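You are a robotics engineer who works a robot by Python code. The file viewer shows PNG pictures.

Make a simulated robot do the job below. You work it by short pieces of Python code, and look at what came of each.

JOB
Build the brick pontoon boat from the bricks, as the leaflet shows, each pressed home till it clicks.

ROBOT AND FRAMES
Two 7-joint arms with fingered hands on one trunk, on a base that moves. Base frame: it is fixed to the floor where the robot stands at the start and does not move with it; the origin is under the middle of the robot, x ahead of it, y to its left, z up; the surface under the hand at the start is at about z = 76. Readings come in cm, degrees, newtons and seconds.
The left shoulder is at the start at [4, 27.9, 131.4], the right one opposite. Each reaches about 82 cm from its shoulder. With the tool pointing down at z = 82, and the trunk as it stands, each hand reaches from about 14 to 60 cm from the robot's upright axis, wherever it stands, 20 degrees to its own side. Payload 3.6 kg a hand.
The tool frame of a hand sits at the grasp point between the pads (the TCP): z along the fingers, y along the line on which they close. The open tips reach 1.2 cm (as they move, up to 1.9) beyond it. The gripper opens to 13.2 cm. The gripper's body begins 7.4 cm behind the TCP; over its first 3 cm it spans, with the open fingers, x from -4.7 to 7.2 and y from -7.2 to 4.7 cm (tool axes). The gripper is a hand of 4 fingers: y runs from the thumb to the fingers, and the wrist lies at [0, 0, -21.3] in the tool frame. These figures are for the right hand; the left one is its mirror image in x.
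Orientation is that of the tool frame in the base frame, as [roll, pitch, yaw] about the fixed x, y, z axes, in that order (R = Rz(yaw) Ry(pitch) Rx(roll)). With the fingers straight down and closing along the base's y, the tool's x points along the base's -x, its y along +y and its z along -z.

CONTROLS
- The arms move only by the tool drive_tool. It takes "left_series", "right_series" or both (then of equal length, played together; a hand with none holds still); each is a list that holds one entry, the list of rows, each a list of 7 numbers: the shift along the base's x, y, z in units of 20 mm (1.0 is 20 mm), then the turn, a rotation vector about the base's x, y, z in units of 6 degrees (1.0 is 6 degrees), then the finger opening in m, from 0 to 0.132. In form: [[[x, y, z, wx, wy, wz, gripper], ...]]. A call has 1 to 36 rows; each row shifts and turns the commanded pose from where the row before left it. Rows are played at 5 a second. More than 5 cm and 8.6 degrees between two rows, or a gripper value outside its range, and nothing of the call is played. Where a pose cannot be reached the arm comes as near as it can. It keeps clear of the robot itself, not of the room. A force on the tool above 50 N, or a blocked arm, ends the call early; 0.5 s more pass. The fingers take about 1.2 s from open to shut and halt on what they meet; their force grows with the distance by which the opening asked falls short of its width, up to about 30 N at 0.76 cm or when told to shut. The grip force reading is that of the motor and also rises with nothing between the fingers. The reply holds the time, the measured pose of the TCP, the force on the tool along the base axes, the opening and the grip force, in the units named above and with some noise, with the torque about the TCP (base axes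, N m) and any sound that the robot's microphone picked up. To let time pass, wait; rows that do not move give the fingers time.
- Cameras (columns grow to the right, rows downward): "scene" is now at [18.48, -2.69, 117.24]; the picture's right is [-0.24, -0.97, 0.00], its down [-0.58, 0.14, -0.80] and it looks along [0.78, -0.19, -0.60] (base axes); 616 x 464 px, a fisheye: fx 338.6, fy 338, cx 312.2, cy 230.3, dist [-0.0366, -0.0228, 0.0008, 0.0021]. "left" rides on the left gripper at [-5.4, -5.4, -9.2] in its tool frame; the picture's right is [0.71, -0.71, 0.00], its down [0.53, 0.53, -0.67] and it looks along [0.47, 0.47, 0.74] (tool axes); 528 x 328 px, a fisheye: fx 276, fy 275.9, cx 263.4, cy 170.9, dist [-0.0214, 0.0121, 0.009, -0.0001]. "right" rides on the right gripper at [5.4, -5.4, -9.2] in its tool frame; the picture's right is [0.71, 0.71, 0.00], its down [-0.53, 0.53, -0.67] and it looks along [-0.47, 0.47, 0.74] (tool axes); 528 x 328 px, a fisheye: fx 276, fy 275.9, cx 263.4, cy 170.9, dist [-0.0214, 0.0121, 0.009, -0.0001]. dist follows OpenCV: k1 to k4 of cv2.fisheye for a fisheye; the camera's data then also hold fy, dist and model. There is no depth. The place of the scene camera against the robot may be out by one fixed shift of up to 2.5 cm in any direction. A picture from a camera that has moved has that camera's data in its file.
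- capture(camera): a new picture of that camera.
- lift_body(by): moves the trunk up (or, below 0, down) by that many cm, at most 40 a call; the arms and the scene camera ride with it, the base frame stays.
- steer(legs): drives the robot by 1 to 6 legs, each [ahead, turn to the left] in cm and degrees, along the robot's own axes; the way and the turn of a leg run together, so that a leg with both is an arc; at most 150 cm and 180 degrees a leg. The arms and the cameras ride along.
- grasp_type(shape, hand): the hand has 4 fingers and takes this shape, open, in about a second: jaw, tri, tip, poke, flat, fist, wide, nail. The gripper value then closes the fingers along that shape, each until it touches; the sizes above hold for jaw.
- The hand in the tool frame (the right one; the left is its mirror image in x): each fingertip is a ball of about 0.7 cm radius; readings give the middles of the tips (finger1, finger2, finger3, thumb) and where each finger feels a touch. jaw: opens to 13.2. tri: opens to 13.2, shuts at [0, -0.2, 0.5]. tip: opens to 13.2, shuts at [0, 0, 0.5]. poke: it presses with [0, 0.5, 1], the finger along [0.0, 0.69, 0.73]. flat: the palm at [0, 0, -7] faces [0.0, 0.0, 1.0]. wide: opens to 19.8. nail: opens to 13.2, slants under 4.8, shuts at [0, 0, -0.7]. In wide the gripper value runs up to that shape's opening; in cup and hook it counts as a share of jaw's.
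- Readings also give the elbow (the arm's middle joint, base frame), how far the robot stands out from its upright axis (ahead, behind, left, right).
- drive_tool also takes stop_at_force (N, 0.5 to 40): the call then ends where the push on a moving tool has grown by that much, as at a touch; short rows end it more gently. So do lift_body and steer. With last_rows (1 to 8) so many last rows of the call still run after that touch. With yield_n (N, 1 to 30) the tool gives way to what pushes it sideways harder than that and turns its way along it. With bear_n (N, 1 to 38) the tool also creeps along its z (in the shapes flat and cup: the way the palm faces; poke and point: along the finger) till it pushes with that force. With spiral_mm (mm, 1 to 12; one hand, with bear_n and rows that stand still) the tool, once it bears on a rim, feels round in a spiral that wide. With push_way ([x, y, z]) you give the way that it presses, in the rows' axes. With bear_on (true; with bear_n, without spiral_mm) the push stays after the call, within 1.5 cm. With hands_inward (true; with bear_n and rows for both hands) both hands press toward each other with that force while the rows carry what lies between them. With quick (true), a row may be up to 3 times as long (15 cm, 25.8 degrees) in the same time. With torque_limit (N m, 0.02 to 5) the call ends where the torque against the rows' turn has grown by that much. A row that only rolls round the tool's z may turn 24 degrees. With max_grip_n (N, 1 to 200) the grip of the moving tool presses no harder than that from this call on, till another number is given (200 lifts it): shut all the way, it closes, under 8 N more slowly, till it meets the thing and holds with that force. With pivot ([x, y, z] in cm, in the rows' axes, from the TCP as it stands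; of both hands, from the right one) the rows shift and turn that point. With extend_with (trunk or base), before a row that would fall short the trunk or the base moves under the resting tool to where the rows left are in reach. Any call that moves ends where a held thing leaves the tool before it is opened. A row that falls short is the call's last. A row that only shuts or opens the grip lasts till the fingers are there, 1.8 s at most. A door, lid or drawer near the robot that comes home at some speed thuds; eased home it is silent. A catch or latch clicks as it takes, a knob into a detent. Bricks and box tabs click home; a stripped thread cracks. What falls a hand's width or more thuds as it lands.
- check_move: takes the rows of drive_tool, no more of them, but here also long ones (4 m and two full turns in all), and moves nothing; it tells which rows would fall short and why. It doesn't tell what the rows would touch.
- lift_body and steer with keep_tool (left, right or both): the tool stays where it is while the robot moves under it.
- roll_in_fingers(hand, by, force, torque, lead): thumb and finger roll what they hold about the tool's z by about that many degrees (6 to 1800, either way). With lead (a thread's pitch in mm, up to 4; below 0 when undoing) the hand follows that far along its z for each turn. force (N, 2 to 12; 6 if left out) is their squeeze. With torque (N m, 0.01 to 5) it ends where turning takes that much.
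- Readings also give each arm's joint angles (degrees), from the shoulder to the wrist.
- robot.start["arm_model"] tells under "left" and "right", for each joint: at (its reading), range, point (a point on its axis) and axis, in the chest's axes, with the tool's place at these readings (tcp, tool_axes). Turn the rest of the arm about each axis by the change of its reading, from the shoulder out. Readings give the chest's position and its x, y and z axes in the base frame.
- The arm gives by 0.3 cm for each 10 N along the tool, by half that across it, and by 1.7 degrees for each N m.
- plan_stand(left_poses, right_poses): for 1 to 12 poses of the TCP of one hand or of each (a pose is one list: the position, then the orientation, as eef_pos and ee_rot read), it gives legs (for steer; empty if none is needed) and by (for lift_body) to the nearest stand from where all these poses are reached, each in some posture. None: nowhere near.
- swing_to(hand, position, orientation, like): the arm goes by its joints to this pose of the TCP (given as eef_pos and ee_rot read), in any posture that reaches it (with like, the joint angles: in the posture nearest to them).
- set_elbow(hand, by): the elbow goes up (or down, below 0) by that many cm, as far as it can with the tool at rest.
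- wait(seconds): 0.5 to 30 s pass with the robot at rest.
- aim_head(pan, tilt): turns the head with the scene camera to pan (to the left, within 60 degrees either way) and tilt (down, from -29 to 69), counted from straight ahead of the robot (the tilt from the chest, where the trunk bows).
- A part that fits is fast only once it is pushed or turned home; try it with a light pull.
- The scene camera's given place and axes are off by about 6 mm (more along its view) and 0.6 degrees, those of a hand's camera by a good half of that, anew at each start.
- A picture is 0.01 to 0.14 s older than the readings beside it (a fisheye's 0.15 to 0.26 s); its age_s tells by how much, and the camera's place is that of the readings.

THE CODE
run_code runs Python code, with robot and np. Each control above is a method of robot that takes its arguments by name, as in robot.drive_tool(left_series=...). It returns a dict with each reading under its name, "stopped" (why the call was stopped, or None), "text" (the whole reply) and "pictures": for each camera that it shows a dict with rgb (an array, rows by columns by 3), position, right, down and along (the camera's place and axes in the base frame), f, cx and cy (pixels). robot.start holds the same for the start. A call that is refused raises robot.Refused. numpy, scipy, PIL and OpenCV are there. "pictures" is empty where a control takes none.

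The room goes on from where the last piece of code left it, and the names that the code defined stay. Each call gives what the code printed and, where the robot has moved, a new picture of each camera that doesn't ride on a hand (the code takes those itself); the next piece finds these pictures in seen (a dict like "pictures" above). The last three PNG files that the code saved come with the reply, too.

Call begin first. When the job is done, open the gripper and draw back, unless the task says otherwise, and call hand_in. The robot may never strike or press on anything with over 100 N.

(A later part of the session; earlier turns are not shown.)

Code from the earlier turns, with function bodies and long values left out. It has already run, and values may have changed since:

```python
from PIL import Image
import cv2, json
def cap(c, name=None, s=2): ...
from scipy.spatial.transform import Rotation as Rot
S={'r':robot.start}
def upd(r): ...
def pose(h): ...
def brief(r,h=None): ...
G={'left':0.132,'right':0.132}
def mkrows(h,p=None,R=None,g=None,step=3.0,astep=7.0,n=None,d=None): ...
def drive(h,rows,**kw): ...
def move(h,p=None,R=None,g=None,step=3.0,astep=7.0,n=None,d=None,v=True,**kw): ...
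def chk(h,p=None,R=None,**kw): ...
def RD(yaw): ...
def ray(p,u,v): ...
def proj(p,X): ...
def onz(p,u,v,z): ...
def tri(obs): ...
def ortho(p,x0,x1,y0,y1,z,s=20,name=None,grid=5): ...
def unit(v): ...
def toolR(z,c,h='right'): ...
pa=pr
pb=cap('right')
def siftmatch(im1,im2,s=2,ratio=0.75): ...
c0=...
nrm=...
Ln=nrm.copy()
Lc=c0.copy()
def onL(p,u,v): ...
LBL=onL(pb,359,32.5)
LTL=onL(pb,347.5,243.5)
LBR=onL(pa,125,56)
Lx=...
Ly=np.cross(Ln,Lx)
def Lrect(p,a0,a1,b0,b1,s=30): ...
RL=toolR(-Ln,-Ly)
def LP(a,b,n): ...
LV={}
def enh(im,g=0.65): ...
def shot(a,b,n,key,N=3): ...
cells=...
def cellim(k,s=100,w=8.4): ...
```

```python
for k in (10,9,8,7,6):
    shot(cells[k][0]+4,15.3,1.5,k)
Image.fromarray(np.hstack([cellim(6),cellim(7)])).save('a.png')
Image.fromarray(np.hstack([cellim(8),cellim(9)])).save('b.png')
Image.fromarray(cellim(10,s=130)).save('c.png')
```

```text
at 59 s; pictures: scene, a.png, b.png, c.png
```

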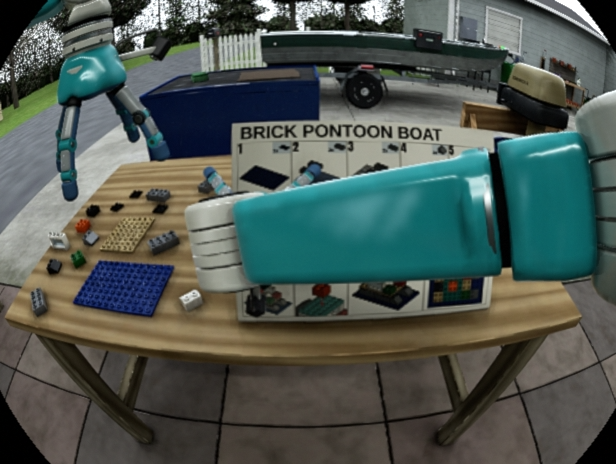

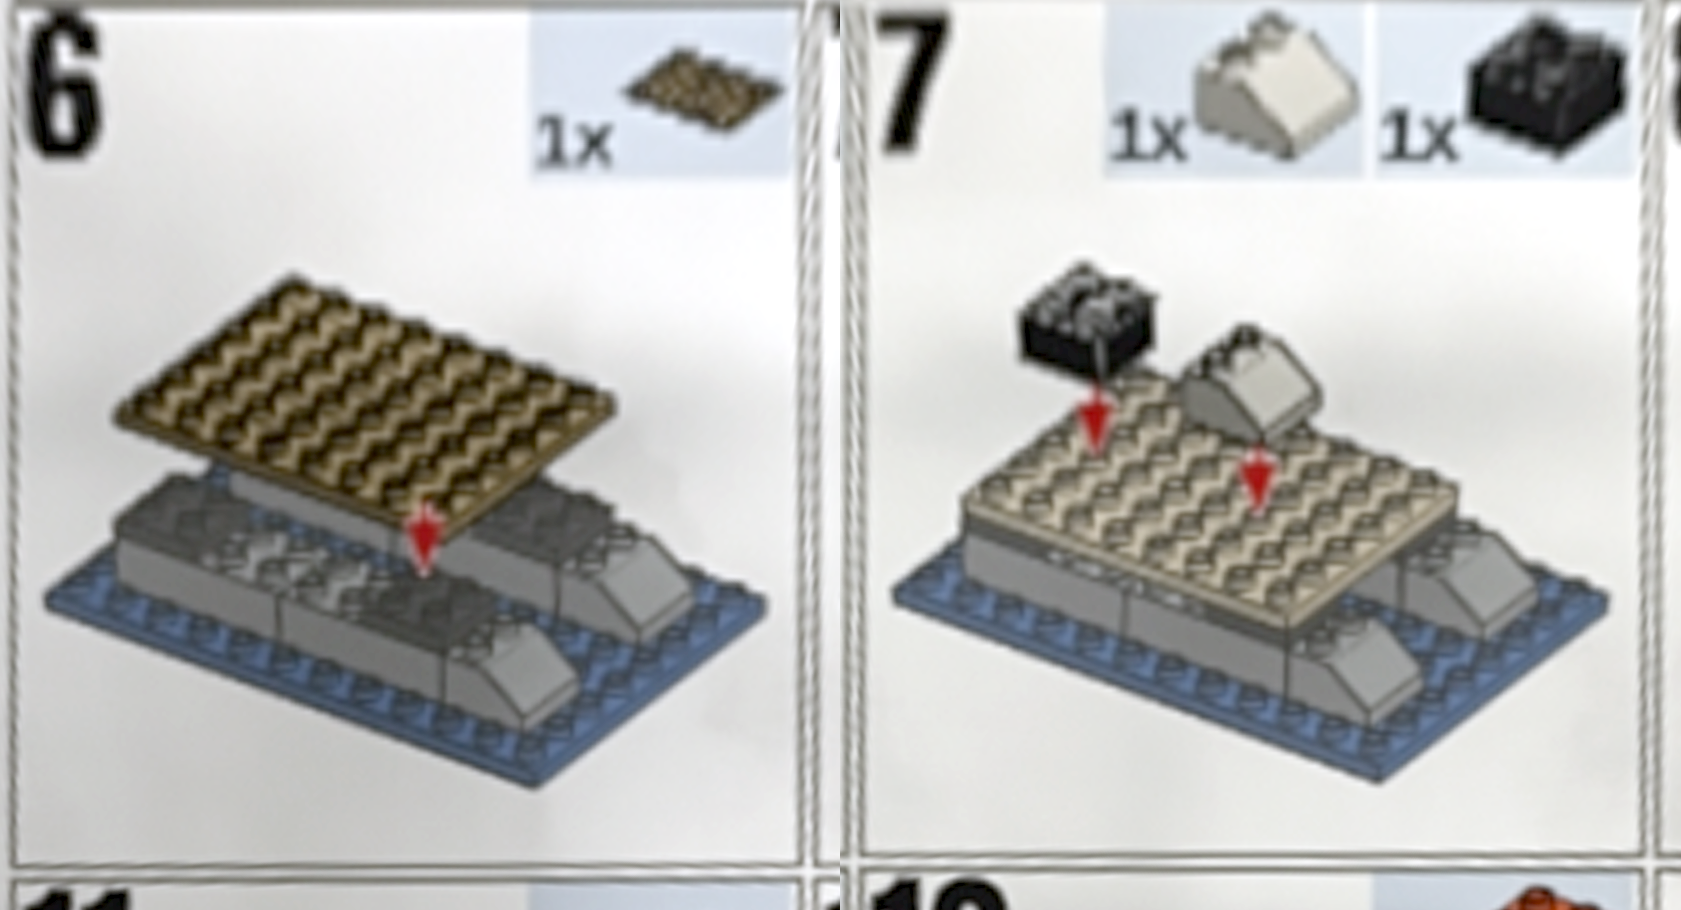

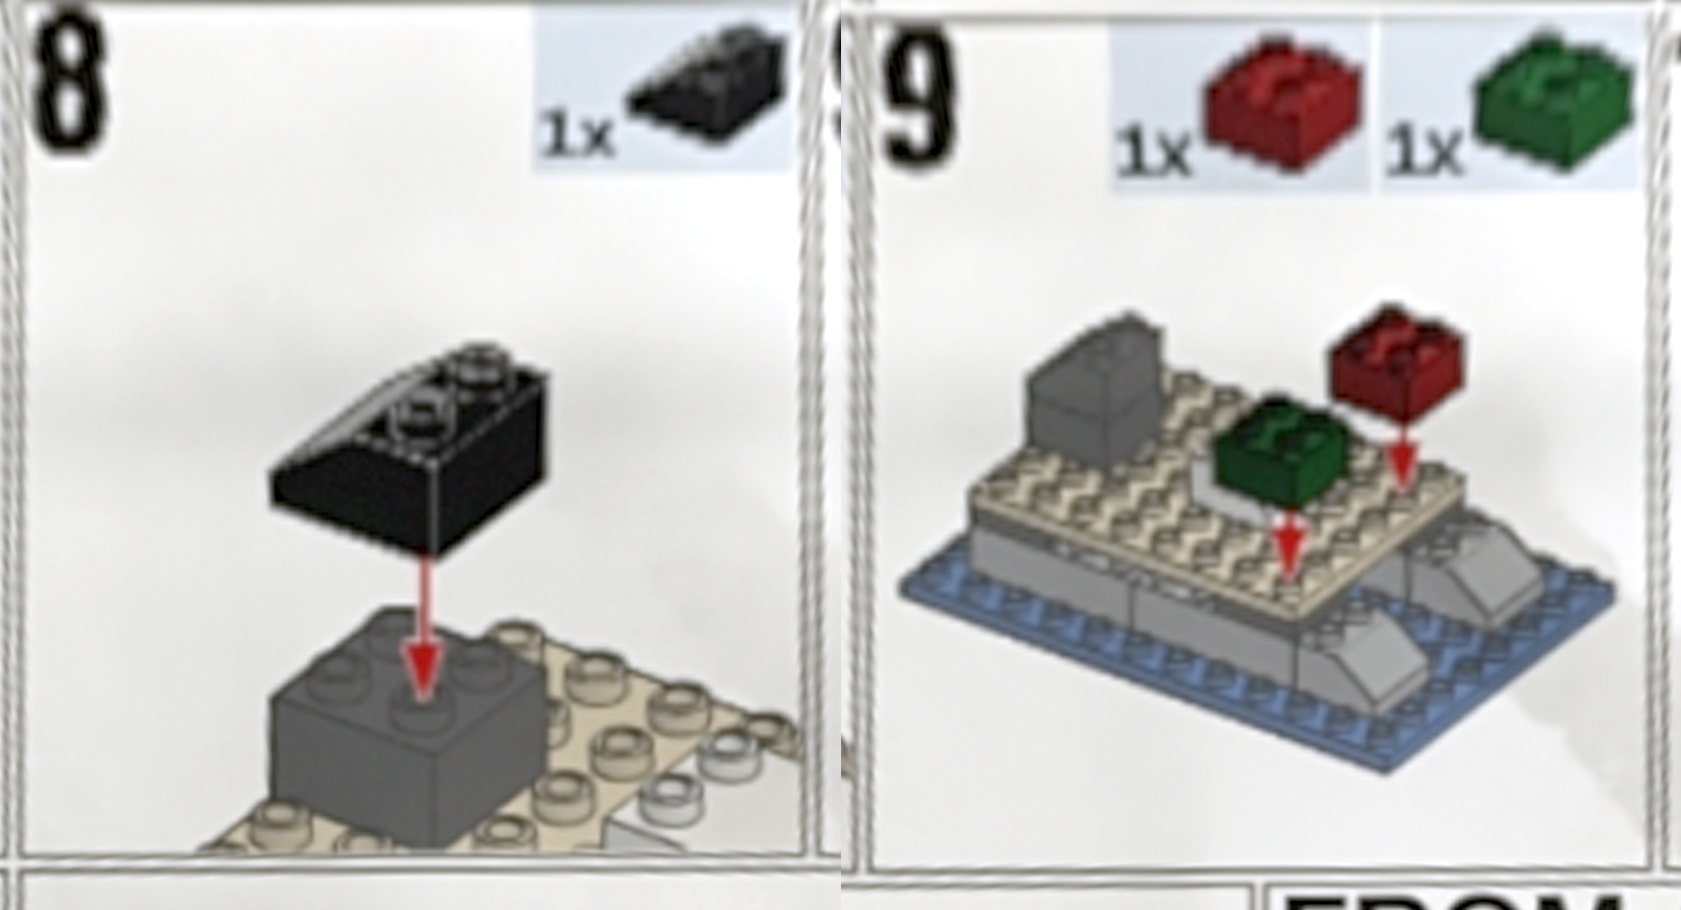

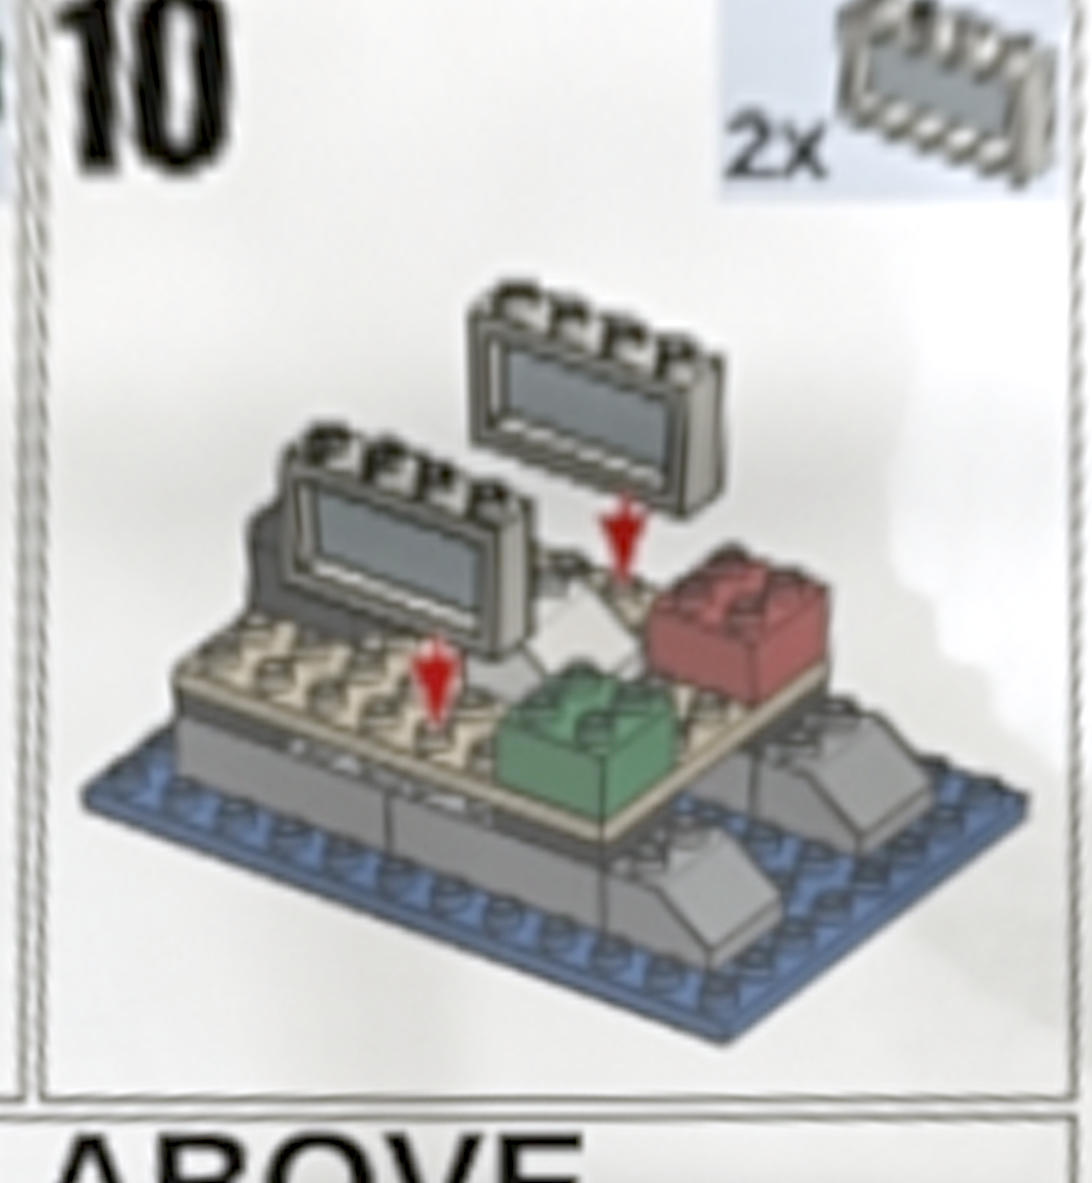

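```python
move('right',LP(4.7,14,4.5),RL,v=False)
for k,a in ((11,4.7),(12,12.7),(13,22.7),(14,34.7)):
    shot(a,8.3,4.0,k)
Image.fromarray(np.hstack([cellim(11),cellim(12)])).save('a.png')
Image.fromarray(cellim(13,s=110)).save('b.png')
Image.fromarray(cellim(14,s=110)).save('c.png')
move('right',LP(30,14,14),RL)
```

```text
right t 74.2 pos [6.69, -36.37, 94.95] rot [129.9, 37.2, 93.6] F [0.2, 0.4, 0.5] M [-0.02, 0.02, 0.05] w 19.02 gf 0.0
at 74 s; pictures: scene, a.png, b.png, c.png
```

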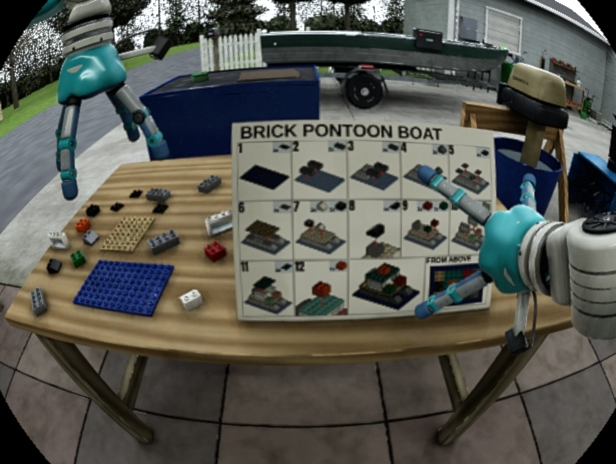

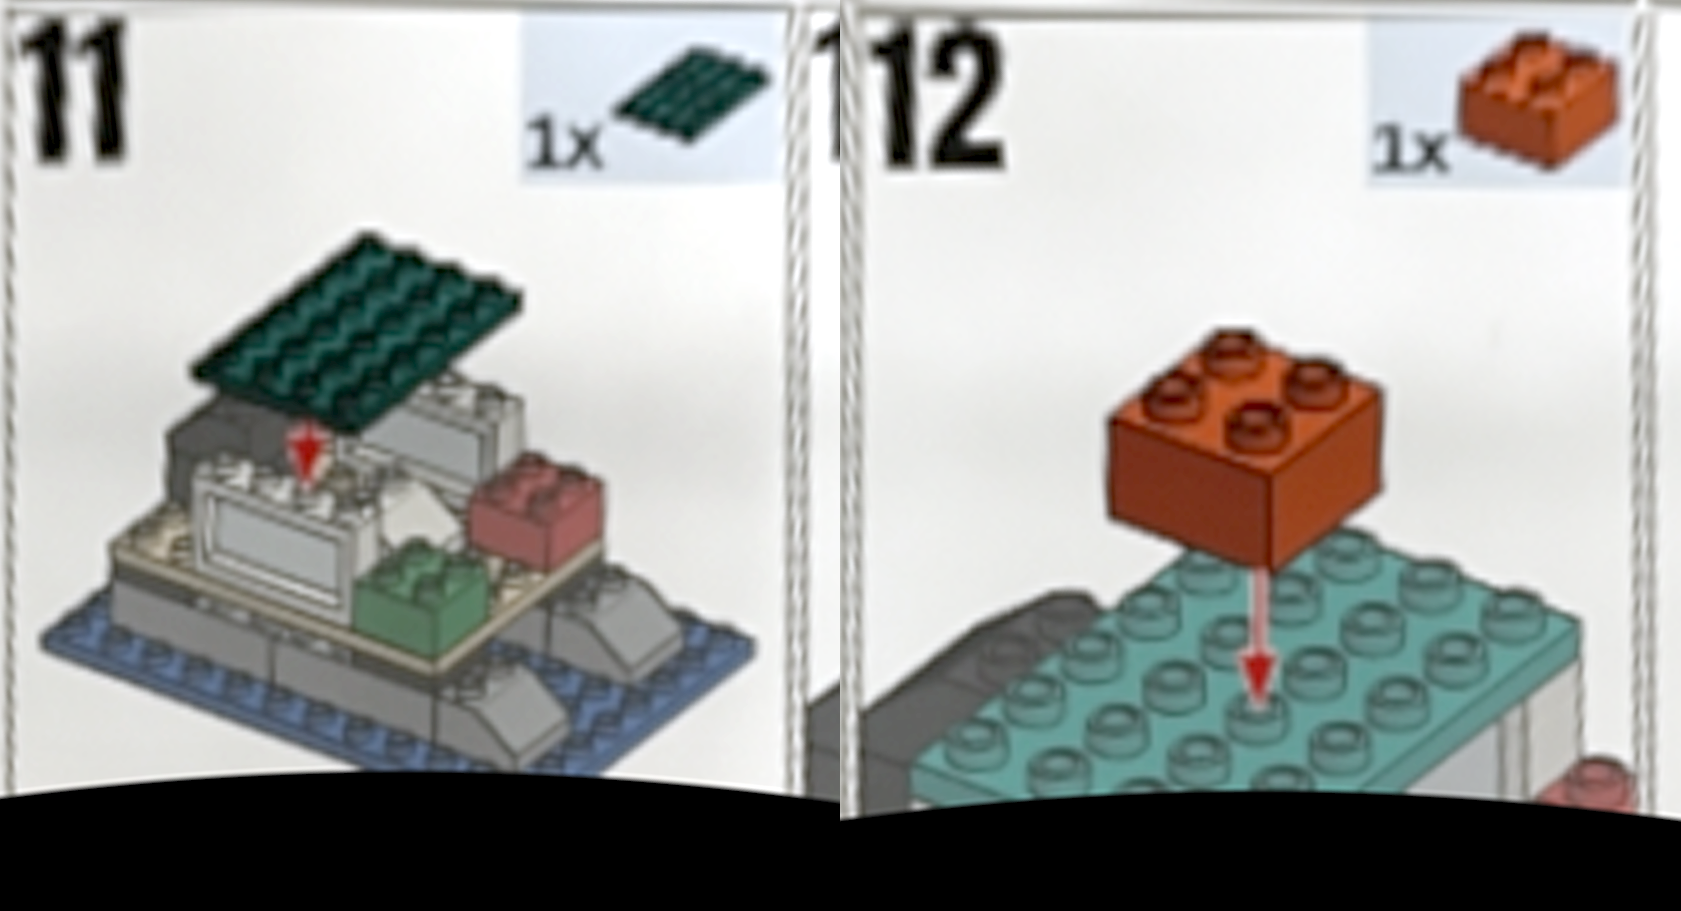

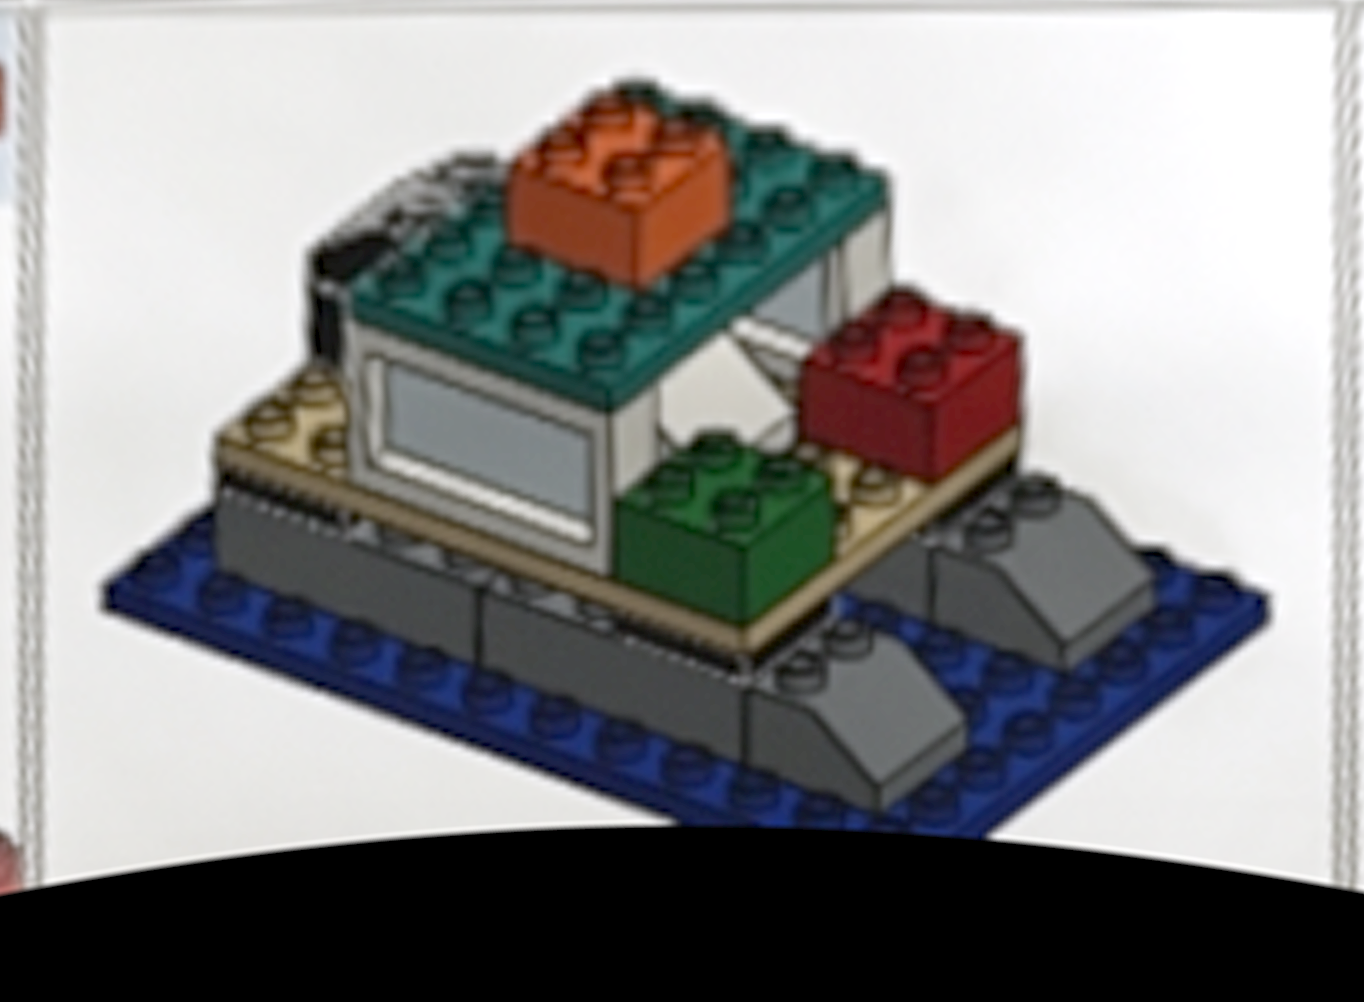

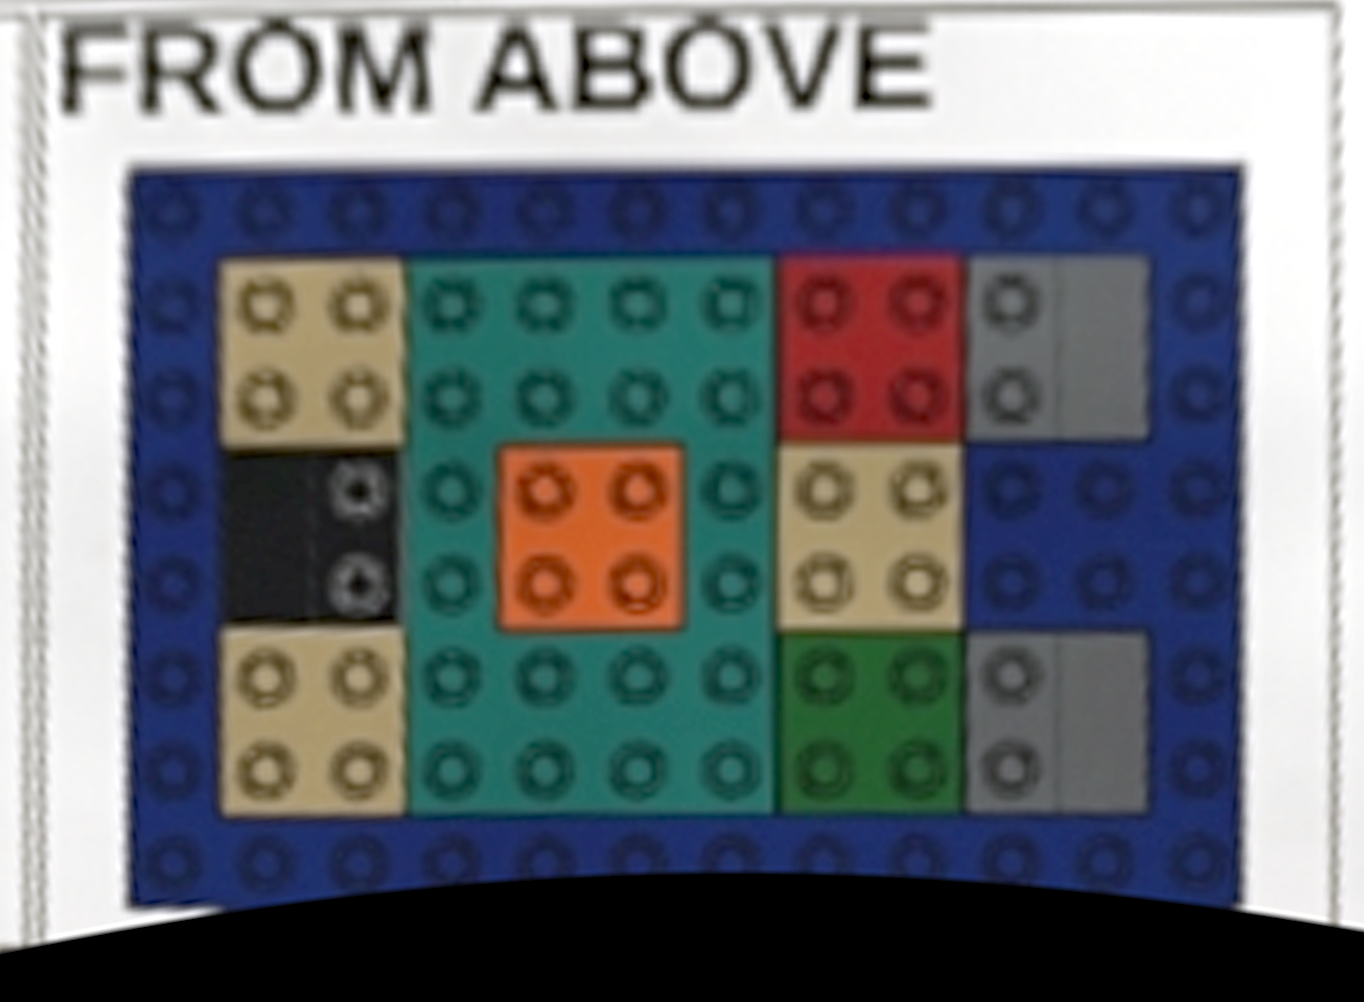

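```python
import pickle
pickle.dump(LV,open('LV.pkl','wb'))
r=upd(robot.grasp_type(shape='jaw',hand='right')); G['right']=0.132
TH=-24.0
fw=np.array([np.cos(np.radians(TH)),np.sin(np.radians(TH)),0]); lf=np.array([-fw[1],fw[0],0])
def UV(u,v,z=0): return fw*u+lf*v+np.array([0,0,z])
def toUV(p): return np.array([p[0]*fw[0]+p[1]*fw[1],p[0]*lf[0]+p[1]*lf[1]]+([p[2]] if len(p)>2 else []))
print(toUV(S['r']['robot x, y, heading'][:2]))
P=UV(15,-28,113)
c=chk('right',P,RD(135+TH))
if 'every row' in c['text']: move('right',P,RD(135+TH))
def goto(u,v,hd,back=False):
    x,y,h=S['r']['robot x, y, heading']; t=UV(u,v)[:2]-[x,y]
    a=np.degrees(np.arctan2(t[1],t[0])); D=np.linalg.norm(t)
    if back: a+=180; D=-D
    w=lambda a:(a+180)%360-180
    legs=[[0,float(w(a-h))],[float(D),0],[0,float(w(hd-a))]]
    print(legs); return legs
legs=goto(-8,22,TH)
```

```text
[-27.51 -10.  ]
every row is in reach
right fingertips at the last pose, as now bent (base frame): [[-0.3, -24.7, 112.7], [9.3, -29.0, 112.7], [4.8, -38.2, 112.4], [-4.6, -34.3, 112.7]]
right t 79.6 pos [2.33, -31.72, 113.26] rot [179.9, -0.1, 110.9] F [-0.4, 0.7, -0.4] M [0.03, -0.02, 0.01] w 13.17 gf 0.1
[[0, 59.43386145913976], [37.48154931484178, 0], [0, -58.633861459139766]]
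at 80 s; pictures: scene
```

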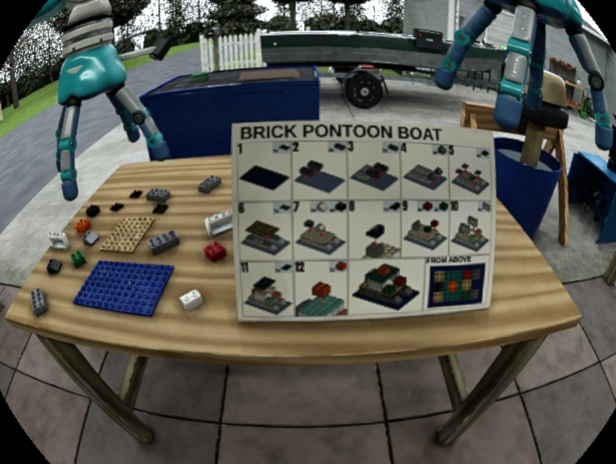

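```python
r=upd(robot.steer(legs=legs)); print(r['stopped'],r['robot x, y, heading'],toUV(r['robot x, y, heading'][:2]))
r=upd(robot.aim_head(pan=0,tilt=60))
ps=cap('scene'); pl=cap('left')
```

```text
None [1.11, 24.52, -22.9] [-8.96 22.85]
at 89 s; pictures: scene, scene.png, left.png
```

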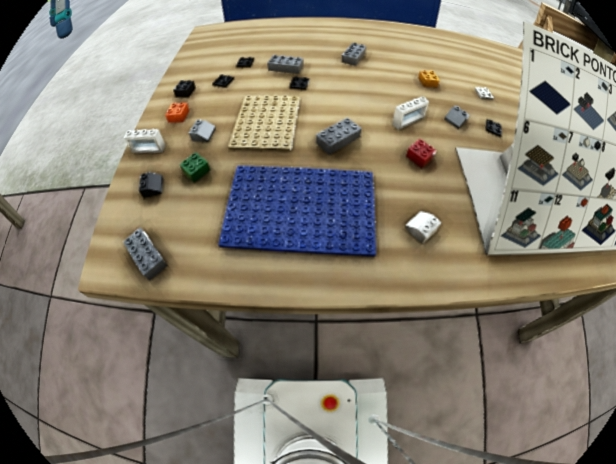

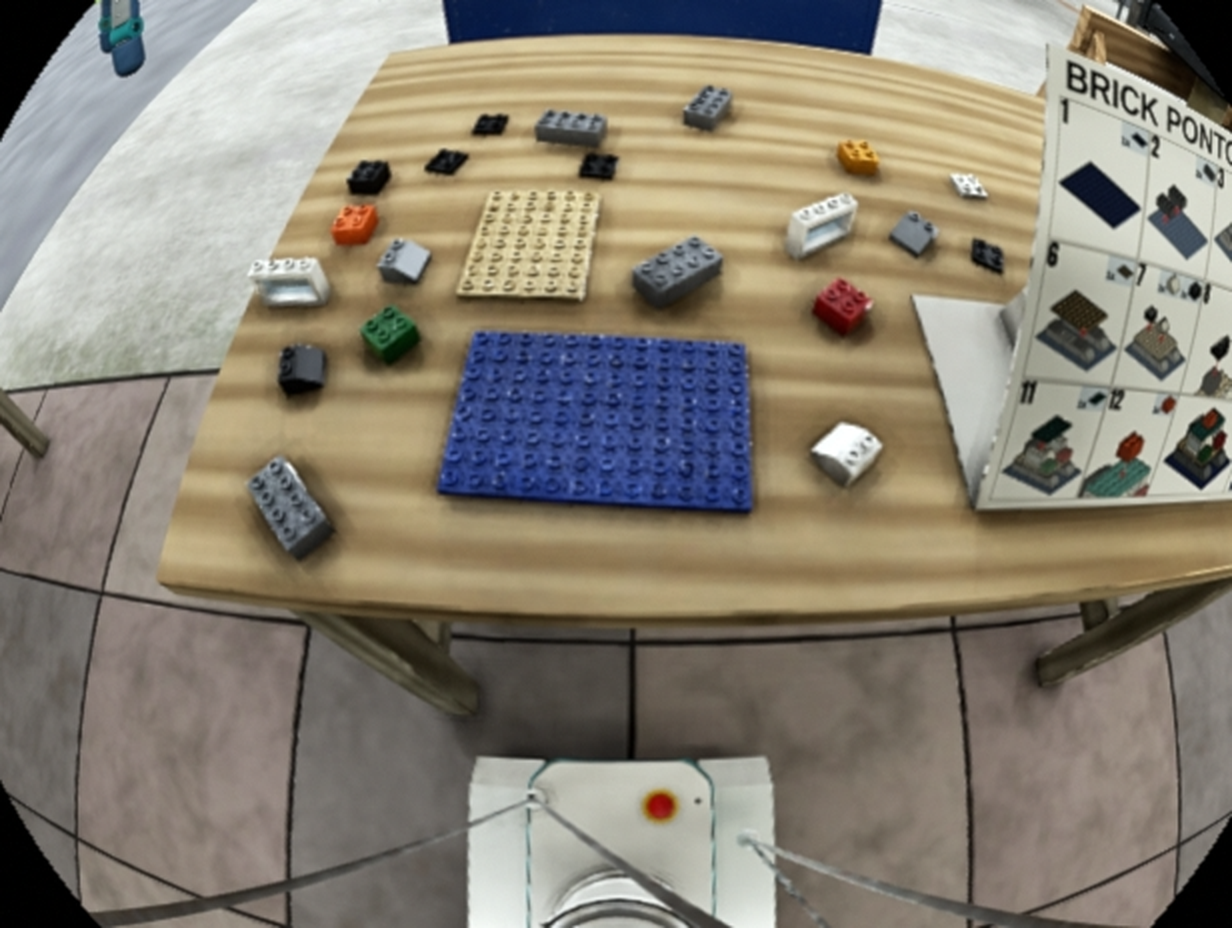

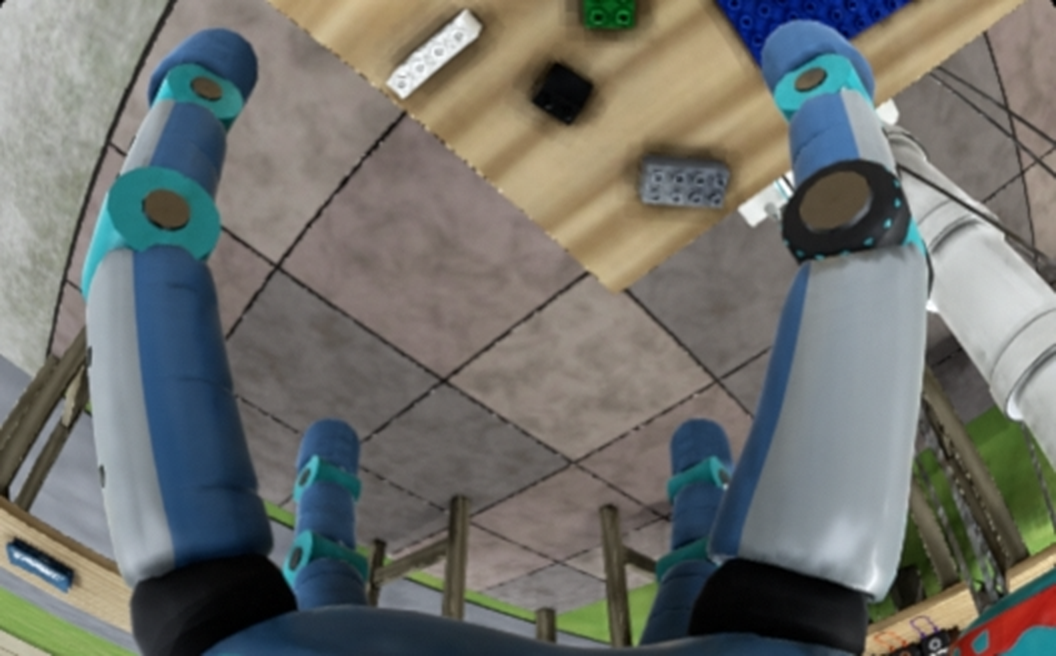

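```python
print('leg',toUV(onz(ps,235,356,0)),toUV(onz(ps,522,340,0)))
print('table corner',toUV(onz(ps,80,290,76.1)),toUV(onz(ps,195,26,76.1)),'edge',toUV(onz(ps,310,305,76.1)))
for zz in (20,30,40): print('base',toUV(onz(ps,237,380,zz)),toUV(onz(ps,385,380,zz)))
def orthoUV(p,u0,u1,v0,v1,z,s=20,name=None,grid=5):
    us=np.arange(u1,u0,-1/s); vs=np.arange(v1,v0,-1/s)
    U,V=np.meshgrid(us,vs,indexing='ij')
    P=U[...,None]*fw+V[...,None]*lf+np.array([0,0,z])
    uv=proj(p,P).astype(np.float32)
    im=cv2.remap(p['rgb'],uv[...,0],uv[...,1],cv2.INTER_CUBIC)
    if grid:
        im=im.copy()
        for x in np.arange(np.ceil(u0/grid)*grid,u1,grid):
            r_=int(round((u1-x)*s)); cv2.putText(im,'%g'%x,(2,r_+4),0,0.45,(255,0,0),1)
            for y in np.arange(np.ceil(v0/grid)*grid,v1,grid):
                c_=int(round((v1-y)*s)); cv2.drawMarker(im,(c_,r_),(255,0,0),cv2.MARKER_CROSS,5,1)
        for y in np.arange(np.ceil(v0/grid)*grid,v1,grid):
            c_=int(round((v1-y)*s)); cv2.putText(im,'%g'%y,(c_-8,14),0,0.45,(255,0,0),1)
    if name: Image.fromarray(im).save(name+'.png')
    return im
ps5=ps
orthoUV(ps,14,82,-22,62,77,s=15,name='o1')
```

```text
leg [22.43 49.5   0.  ] [ 24.08 -58.15   0.  ]
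table corner [17.91 55.82 76.1 ] [92.39 56.97 76.1 ] edge [18.38 23.64 76.1 ]
base [12.79 43.82 20.  ] [13.6   3.45 20.  ]
base [12.17 41.6  30.  ] [12.88  5.57 30.  ]
base [11.54 39.38 40.  ] [12.17  7.69 40.  ]
at 89 s; pictures: o1.png
```

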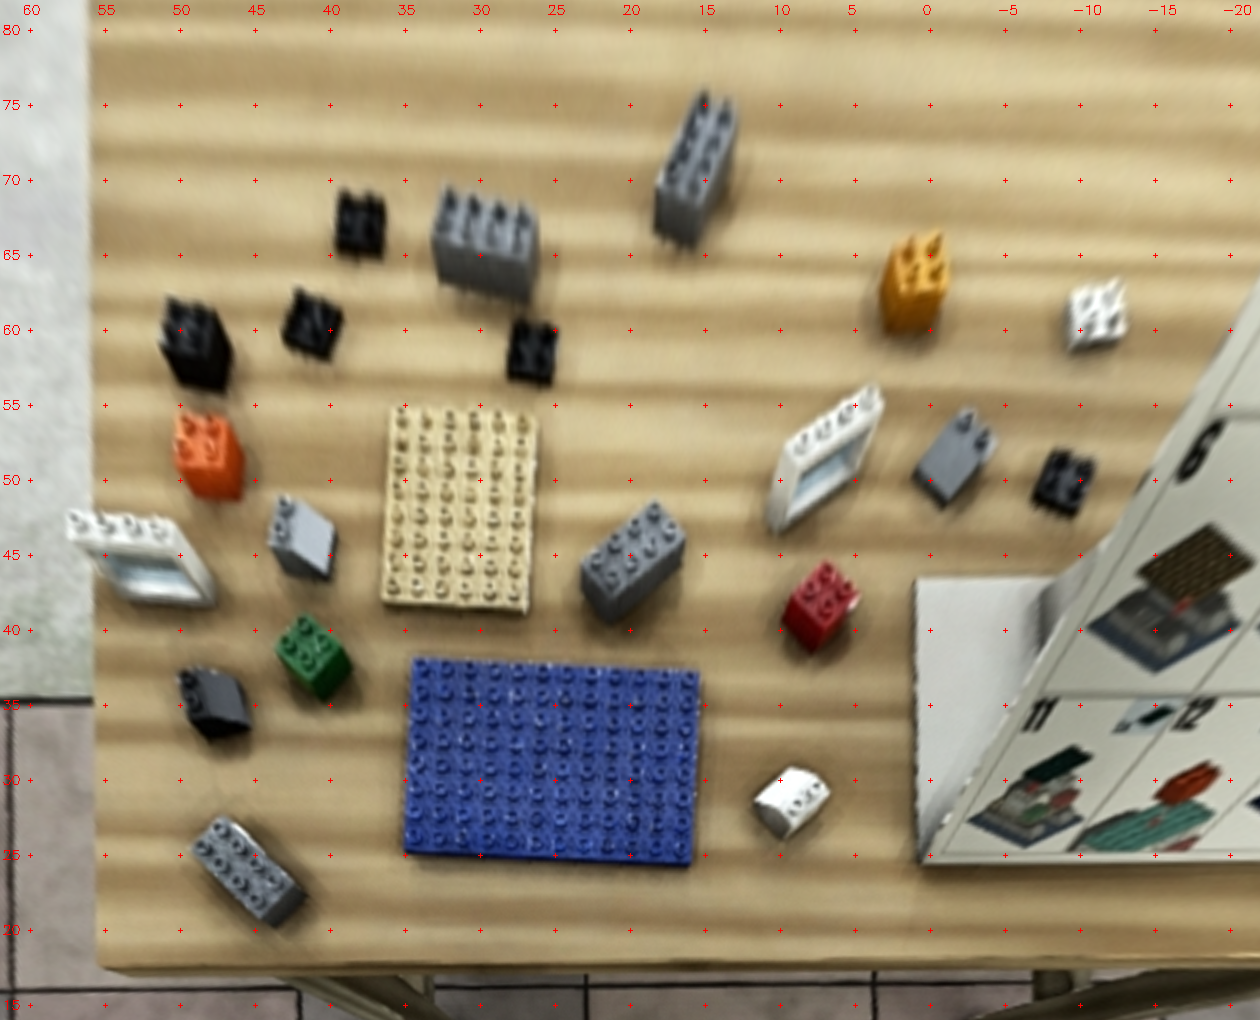

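```python
r=upd(robot.steer(legs=[[8,-2]])); print(r['stopped'],r['robot x, y, heading'],toUV(r['robot x, y, heading'][:2]))
print(toUV(pose('right')[0]),toUV(pose('left')[0]))
def RT(a): return RD(180+TH+a)   # a=0: tool y along +v (left), tool x along -u
r=upd(robot.grasp_type(shape='tip',hand='right')); print(r['right_fingertips'])
r=upd(robot.grasp_type(shape='tip',hand='left'))
move('left',UV(40,58,104),RT(0))
move('right',UV(35,20,104),RT(0))
move('right',UV(33,25,85),RT(0))
print(S['r']['text'])
pr=cap('right')
```

```text
None [8.39, 21.15, -24.6] [-0.94 22.73]
[ 41.43   5.06 113.28] [ 49.73  44.53 105.65]
[[9.36, 0.03, -0.57], [0.01, 7.33, 0.39], [-8.97, 0.02, -0.44], [-0.02, -7.28, 0.53]]
left t 95.0 pos [59.99, 36.67, 104.1] rot [180.0, 0.0, 155.9] F [0.9, 0.6, 0.8] M [0.0, 0.01, -0.01] w 13.14 gf 0.1
right t 96.9 pos [40.19, 3.98, 104.31] rot [-179.8, 0.0, 155.9] F [0.5, -0.4, 0.7] M [0.01, 0.04, 0.0] w 13.17 gf 0.0
right t 98.7 pos [40.16, 9.4, 84.77] rot [179.9, -0.2, 156.3] F [-0.2, -0.2, 0.1] M [-0.01, -0.02, -0.01] w 13.17 gf 0.1
time_s: 98.7
left_eef_pos: [60.09, 36.59, 104.19]
left_ee_rot: [180.0, 0.0, 155.9]
left_contact_force: [-1.1, 0.4, 0.2]
left_moment: [-0.03, 0.02, 0.01]
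left_grip_width: 13.14
left_finger_force: 0.0
left_shape: tip
left_fingertips: [[-9.76, -0.06, -1.03], [-0.02, 7.29, 0.5], [9.66, -0.08, -1.03], [-0.02, -7.33, 0.55]]
left_joint angles: [56.7, 77.3, -62.1, 114.1, -94.2, 81.7, -40.4]
left_elbow: [48.99, 62.99, 130.06]
right_eef_pos: [40.16, 9.4, 84.77]
right_ee_rot: [179.9, -0.2, 156.3]
right_contact_force: [-0.2, -0.2, 0.1]
right_moment: [-0.01, -0.02, -0.01]
right_grip_width: 13.17
right_finger_force: 0.1
right_shape: tip
right_fingertips: [[9.54, -0.03, -0.77], [0.01, 7.33, 0.39], [-9.3, -0.04, -0.65], [-0.02, -7.28, 0.53]]
right_joint angles: [68.0, 8.5, -94.3, 81.4, 68.1, -68.8, 0.7]
right_elbow: [27.67, -14.23, 117.7]
right joints allow a turn about the tool's z of: [200.0, -170.0]
trunk travel left (down, up): [-57.4, 10.2]
robot x, y, heading: [8.39, 21.15, -24.6]
stands out: [50.9, 25.9, 62.0, 34.7]
chest position: [8.64, 21.2, 129.59]
chest axes: [[0.9083, -0.4184, -0.0034], [0.4184, 0.9083, 0.0001], [0.0031, -0.0015, 1.0]]
head pan, tilt: [-0.1, 60.1]
at 99 s; pictures: scene, right.png
```

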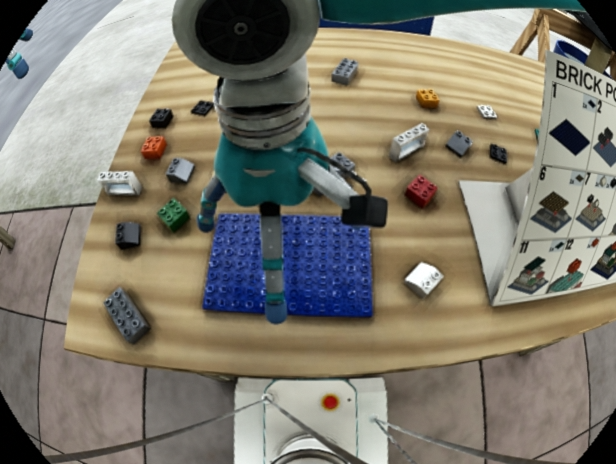

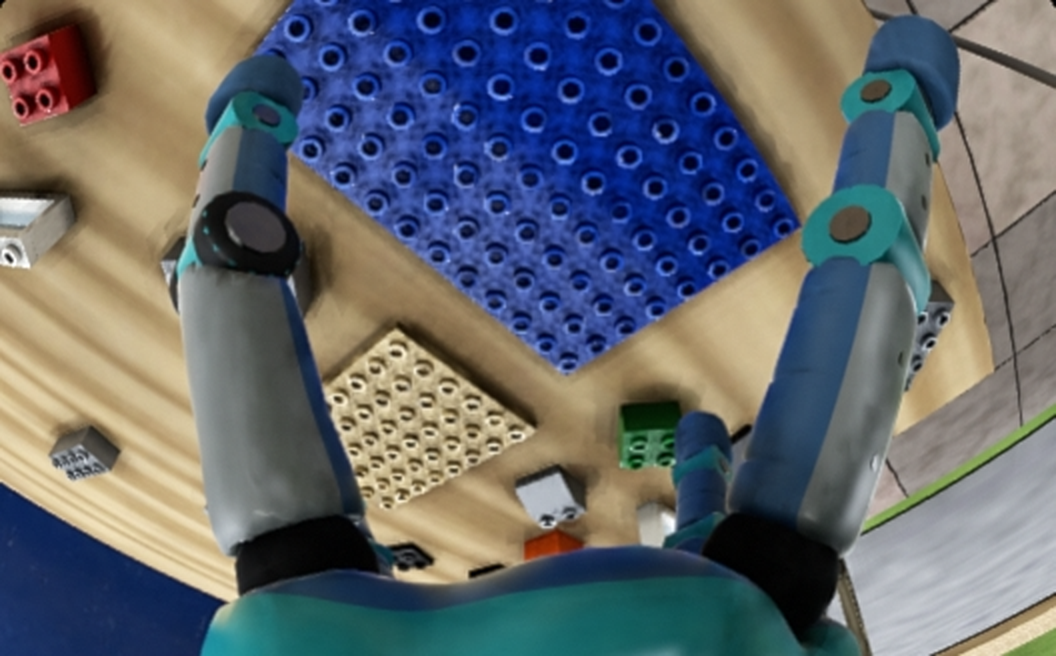

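```python
def snap(h,N=3,settle=True):
    if settle: upd(robot.wait(seconds=0.5))
    L=[];Ps=[];Rs=[]
    for i in range(N):
        r=robot.capture(camera=h); L.append(r['pictures'][h])
        if h!='scene' and h+'_eef_pos' in r: Ps.append(r[h+'_eef_pos']); Rs.append(r[h+'_ee_rot'])
    p=dict(L[-1]); p['rgb']=np.mean([q['rgb'] for q in L],0).round().astype(np.uint8)
    p['position']=np.mean([q['position'] for q in L],0)
    M=np.mean([np.stack([q['right'],q['down'],q['along']],1) for q in L],0); U_,_,V_=np.linalg.svd(M); M=U_@V_
    p['right'],p['down'],p['along']=M.T
    p['pos0']=p['position'].copy(); p['M0']=M.copy(); p['cam']=h
    if Ps: p['tcp']=np.mean(Ps,0); p['R']=Rot.from_euler('xyz',Rs,degrees=True).mean()
    p['sd']=np.std([q['position'] for q in L],0)
    return p
p=snap('right',N=6); print(p['sd'],p.get('tcp'))
if 'tcp' in p: print(p['R'].inv().apply(p['position']-p['tcp']), p['R'].inv().as_matrix()@p['M0'])
CAL={'right':[p],'left':[]}
for a,z in ((-45,82),(-90,86),(-135,82),(-90,91),(0,82),(45,88),(90,82),(135,86),(170,82)):
    r=move('right',UV(32,25,z),RT(a),v=False)
    p=snap('right'); CAL['right'].append(p); print(a,z,r['stopped'],toUV(p['tcp']),p['sd'])
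move('right',UV(32,25,86),RT(60))
```

```text
[0. 0. 0.] None
Traceback (most recent call last):
  File "code22", line 21, in <module>
    p=snap('right'); CAL['right'].append(p); print(a,z,r['stopped'],toUV(p['tcp']),p['sd'])
                                                                         ~^^^^^^^
KeyError: 'tcp'
at 101 s; pictures: scene
```

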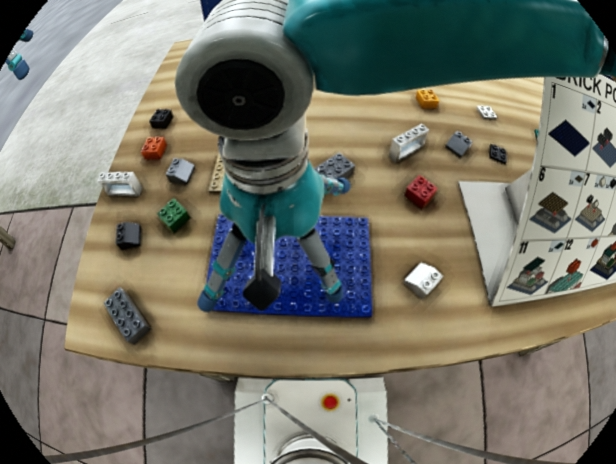

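```python
r=robot.capture(camera='right'); print(r.keys(), r['text'])
for i in range(5):
    r=upd(robot.wait(seconds=0.5)); q=robot.capture(camera='right')['pictures']['right']
    P,R=pose('right'); M=np.stack([q['right'],q['down'],q['along']],1)
    print(P,r['right_ee_rot'],q['position'],np.round(R.inv().apply(q['position']-P),3), np.round((R.inv().as_matrix()@M).T.ravel()*1000))
```

```text
dict_keys(['stopped', 'text', 'taken', 'pictures']) taken
[39.41  9.72 82.02] [179.9, 0.2, 110.8] [32.49 13.   91.07] [ 5.49 -5.29 -9.08] [ 707.  708.   -1. -527.  526. -668. -472.  472.  745.]
[39.41  9.71 82.01] [179.9, 0.2, 110.8] [32.49 12.99 91.07] [ 5.49 -5.29 -9.09] [ 707.  708.   -1. -527.  526. -668. -472.  472.  745.]
[39.41  9.71 82.01] [179.9, 0.2, 110.8] [32.49 12.99 91.07] [ 5.49 -5.29 -9.09] [ 707.  708.   -1. -527.  526. -668. -472.  472.  745.]
[39.41  9.71 82.01] [179.9, 0.2, 110.8] [32.49 12.99 91.07] [ 5.49 -5.29 -9.09] [ 707.  708.   -1. -527.  526. -668. -472.  472.  745.]
[39.41  9.71 82.01] [179.9, 0.2, 110.8] [32.49 12.99 91.07] [ 5.49 -5.29 -9.09] [ 707.  708.   -1. -527.  526. -668. -472.  472.  745.]
at 104 s; pictures: scene
```

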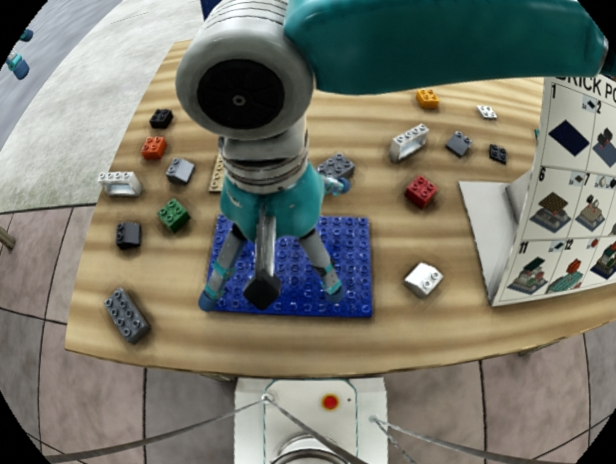

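```python
def snap(h,N=3,settle=True):
    if settle: upd(robot.wait(seconds=0.5))
    L=[robot.capture(camera=h)['pictures'][h] for i in range(N)]
    p=dict(L[-1]); p['rgb']=np.mean([q['rgb'] for q in L],0).round().astype(np.uint8)
    M=np.stack([p['right'],p['down'],p['along']],1); U_,_,V_=np.linalg.svd(M); M=U_@V_
    p['right'],p['down'],p['along']=M.T
    p['pos0']=p['position'].copy(); p['M0']=M.copy(); p['cam']=h
    if h!='scene':
        p['tcp'],p['R']=pose(h); p['tips']=np.array(S['r'][h+'_fingertips']); p['off']=p['R'].inv().apply(p['position']-p['tcp'])
    return p
CAL={'right':[],'left':[]}
for a,z in ((-45,82),(-90,86),(-135,82),(-90,91),(0,82),(45,88),(90,82),(135,86),(170,82)):
    r=move('right',UV(32,25,z),RT(a),v=False)
    p=snap('right'); CAL['right'].append(p); print(a,z,r['stopped'],toUV(p['tcp']),p['off'],S['r']['right_joint angles'])
move('right',UV(32,25,86),RT(60))
```

```text
-45 82 None [31.96 25.13 82.05] [ 5.49 -5.44 -9.06] [60.4, 6.5, -90.9, 78.1, 60.4, -71.5, 44.0]
-90 86 None [32.09 24.97 85.98] [ 5.37 -5.5  -9.08] [57.5, 8.7, -81.6, 84.8, 56.9, -81.5, 87.4]
-135 82 None [32.03 24.98 81.79] [ 5.19 -5.55 -9.23] [47.9, 5.4, -76.7, 78.2, 46.9, -82.4, 125.3]
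-90 91 None [32.11 25.17 91.08] [ 5.32 -5.58 -9.17] [60.6, 10.8, -77.2, 92.1, 59.8, -87.8, 90.1]
0 82 None [32.02 24.85 82.11] [ 5.49 -5.55 -8.91] [64.7, 7.1, -96.1, 79.2, 64.7, -66.8, 1.4]
45 88 None [31.93 25.22 87.83] [ 5.48 -5.59 -9.23] [74.9, 9.9, -97.2, 87.8, 72.9, -67.3, -38.2]
90 82 None [31.99 24.85 82.11] [ 5.47 -5.31 -9.14] [72.2, 5.4, -104.7, 78.7, 72.8, -59.3, -85.8]
135 86 None [32.03 25.03 86.07] [ 5.48 -5.33 -9.2 ] [79.9, 7.3, -105.7, 85.0, 78.4, -58.4, -127.2]
170 82 None [31.99 25.06 81.91] [ 5.2  -5.38 -9.13] [77.1, 3.3, -110.9, 78.0, 78.6, -53.0, -163.8]
right t 128.2 pos [39.27, 9.77, 86.17] rot [179.7, -0.3, -144.2] F [-0.7, -0.1, -0.8] M [-0.02, -0.01, 0.01] w 13.17 gf 0.1
at 128 s; pictures: scene
```

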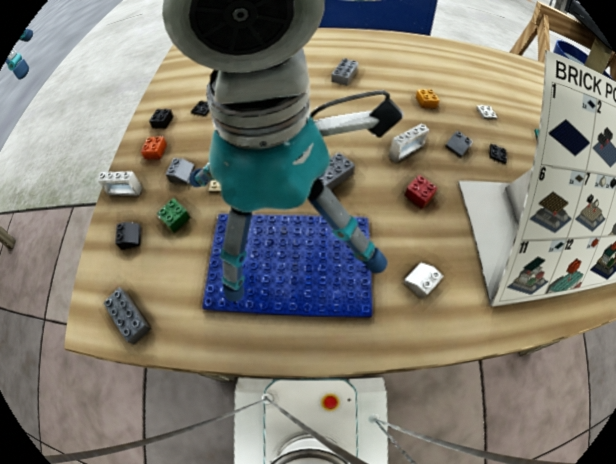

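```python
ims=[orthoUV(p,22,40,13,37,77.1,s=20,grid=2) for p in CAL['right']]
Image.fromarray(np.vstack([np.hstack(ims[i:i+3]) for i in (0,3,6)])).save('a.png')
orthoUV(CAL['right'][0],24,38,17,33,77.1,s=70,grid=0,name='b')
```

```text
at 128 s; pictures: a.png, b.png
```

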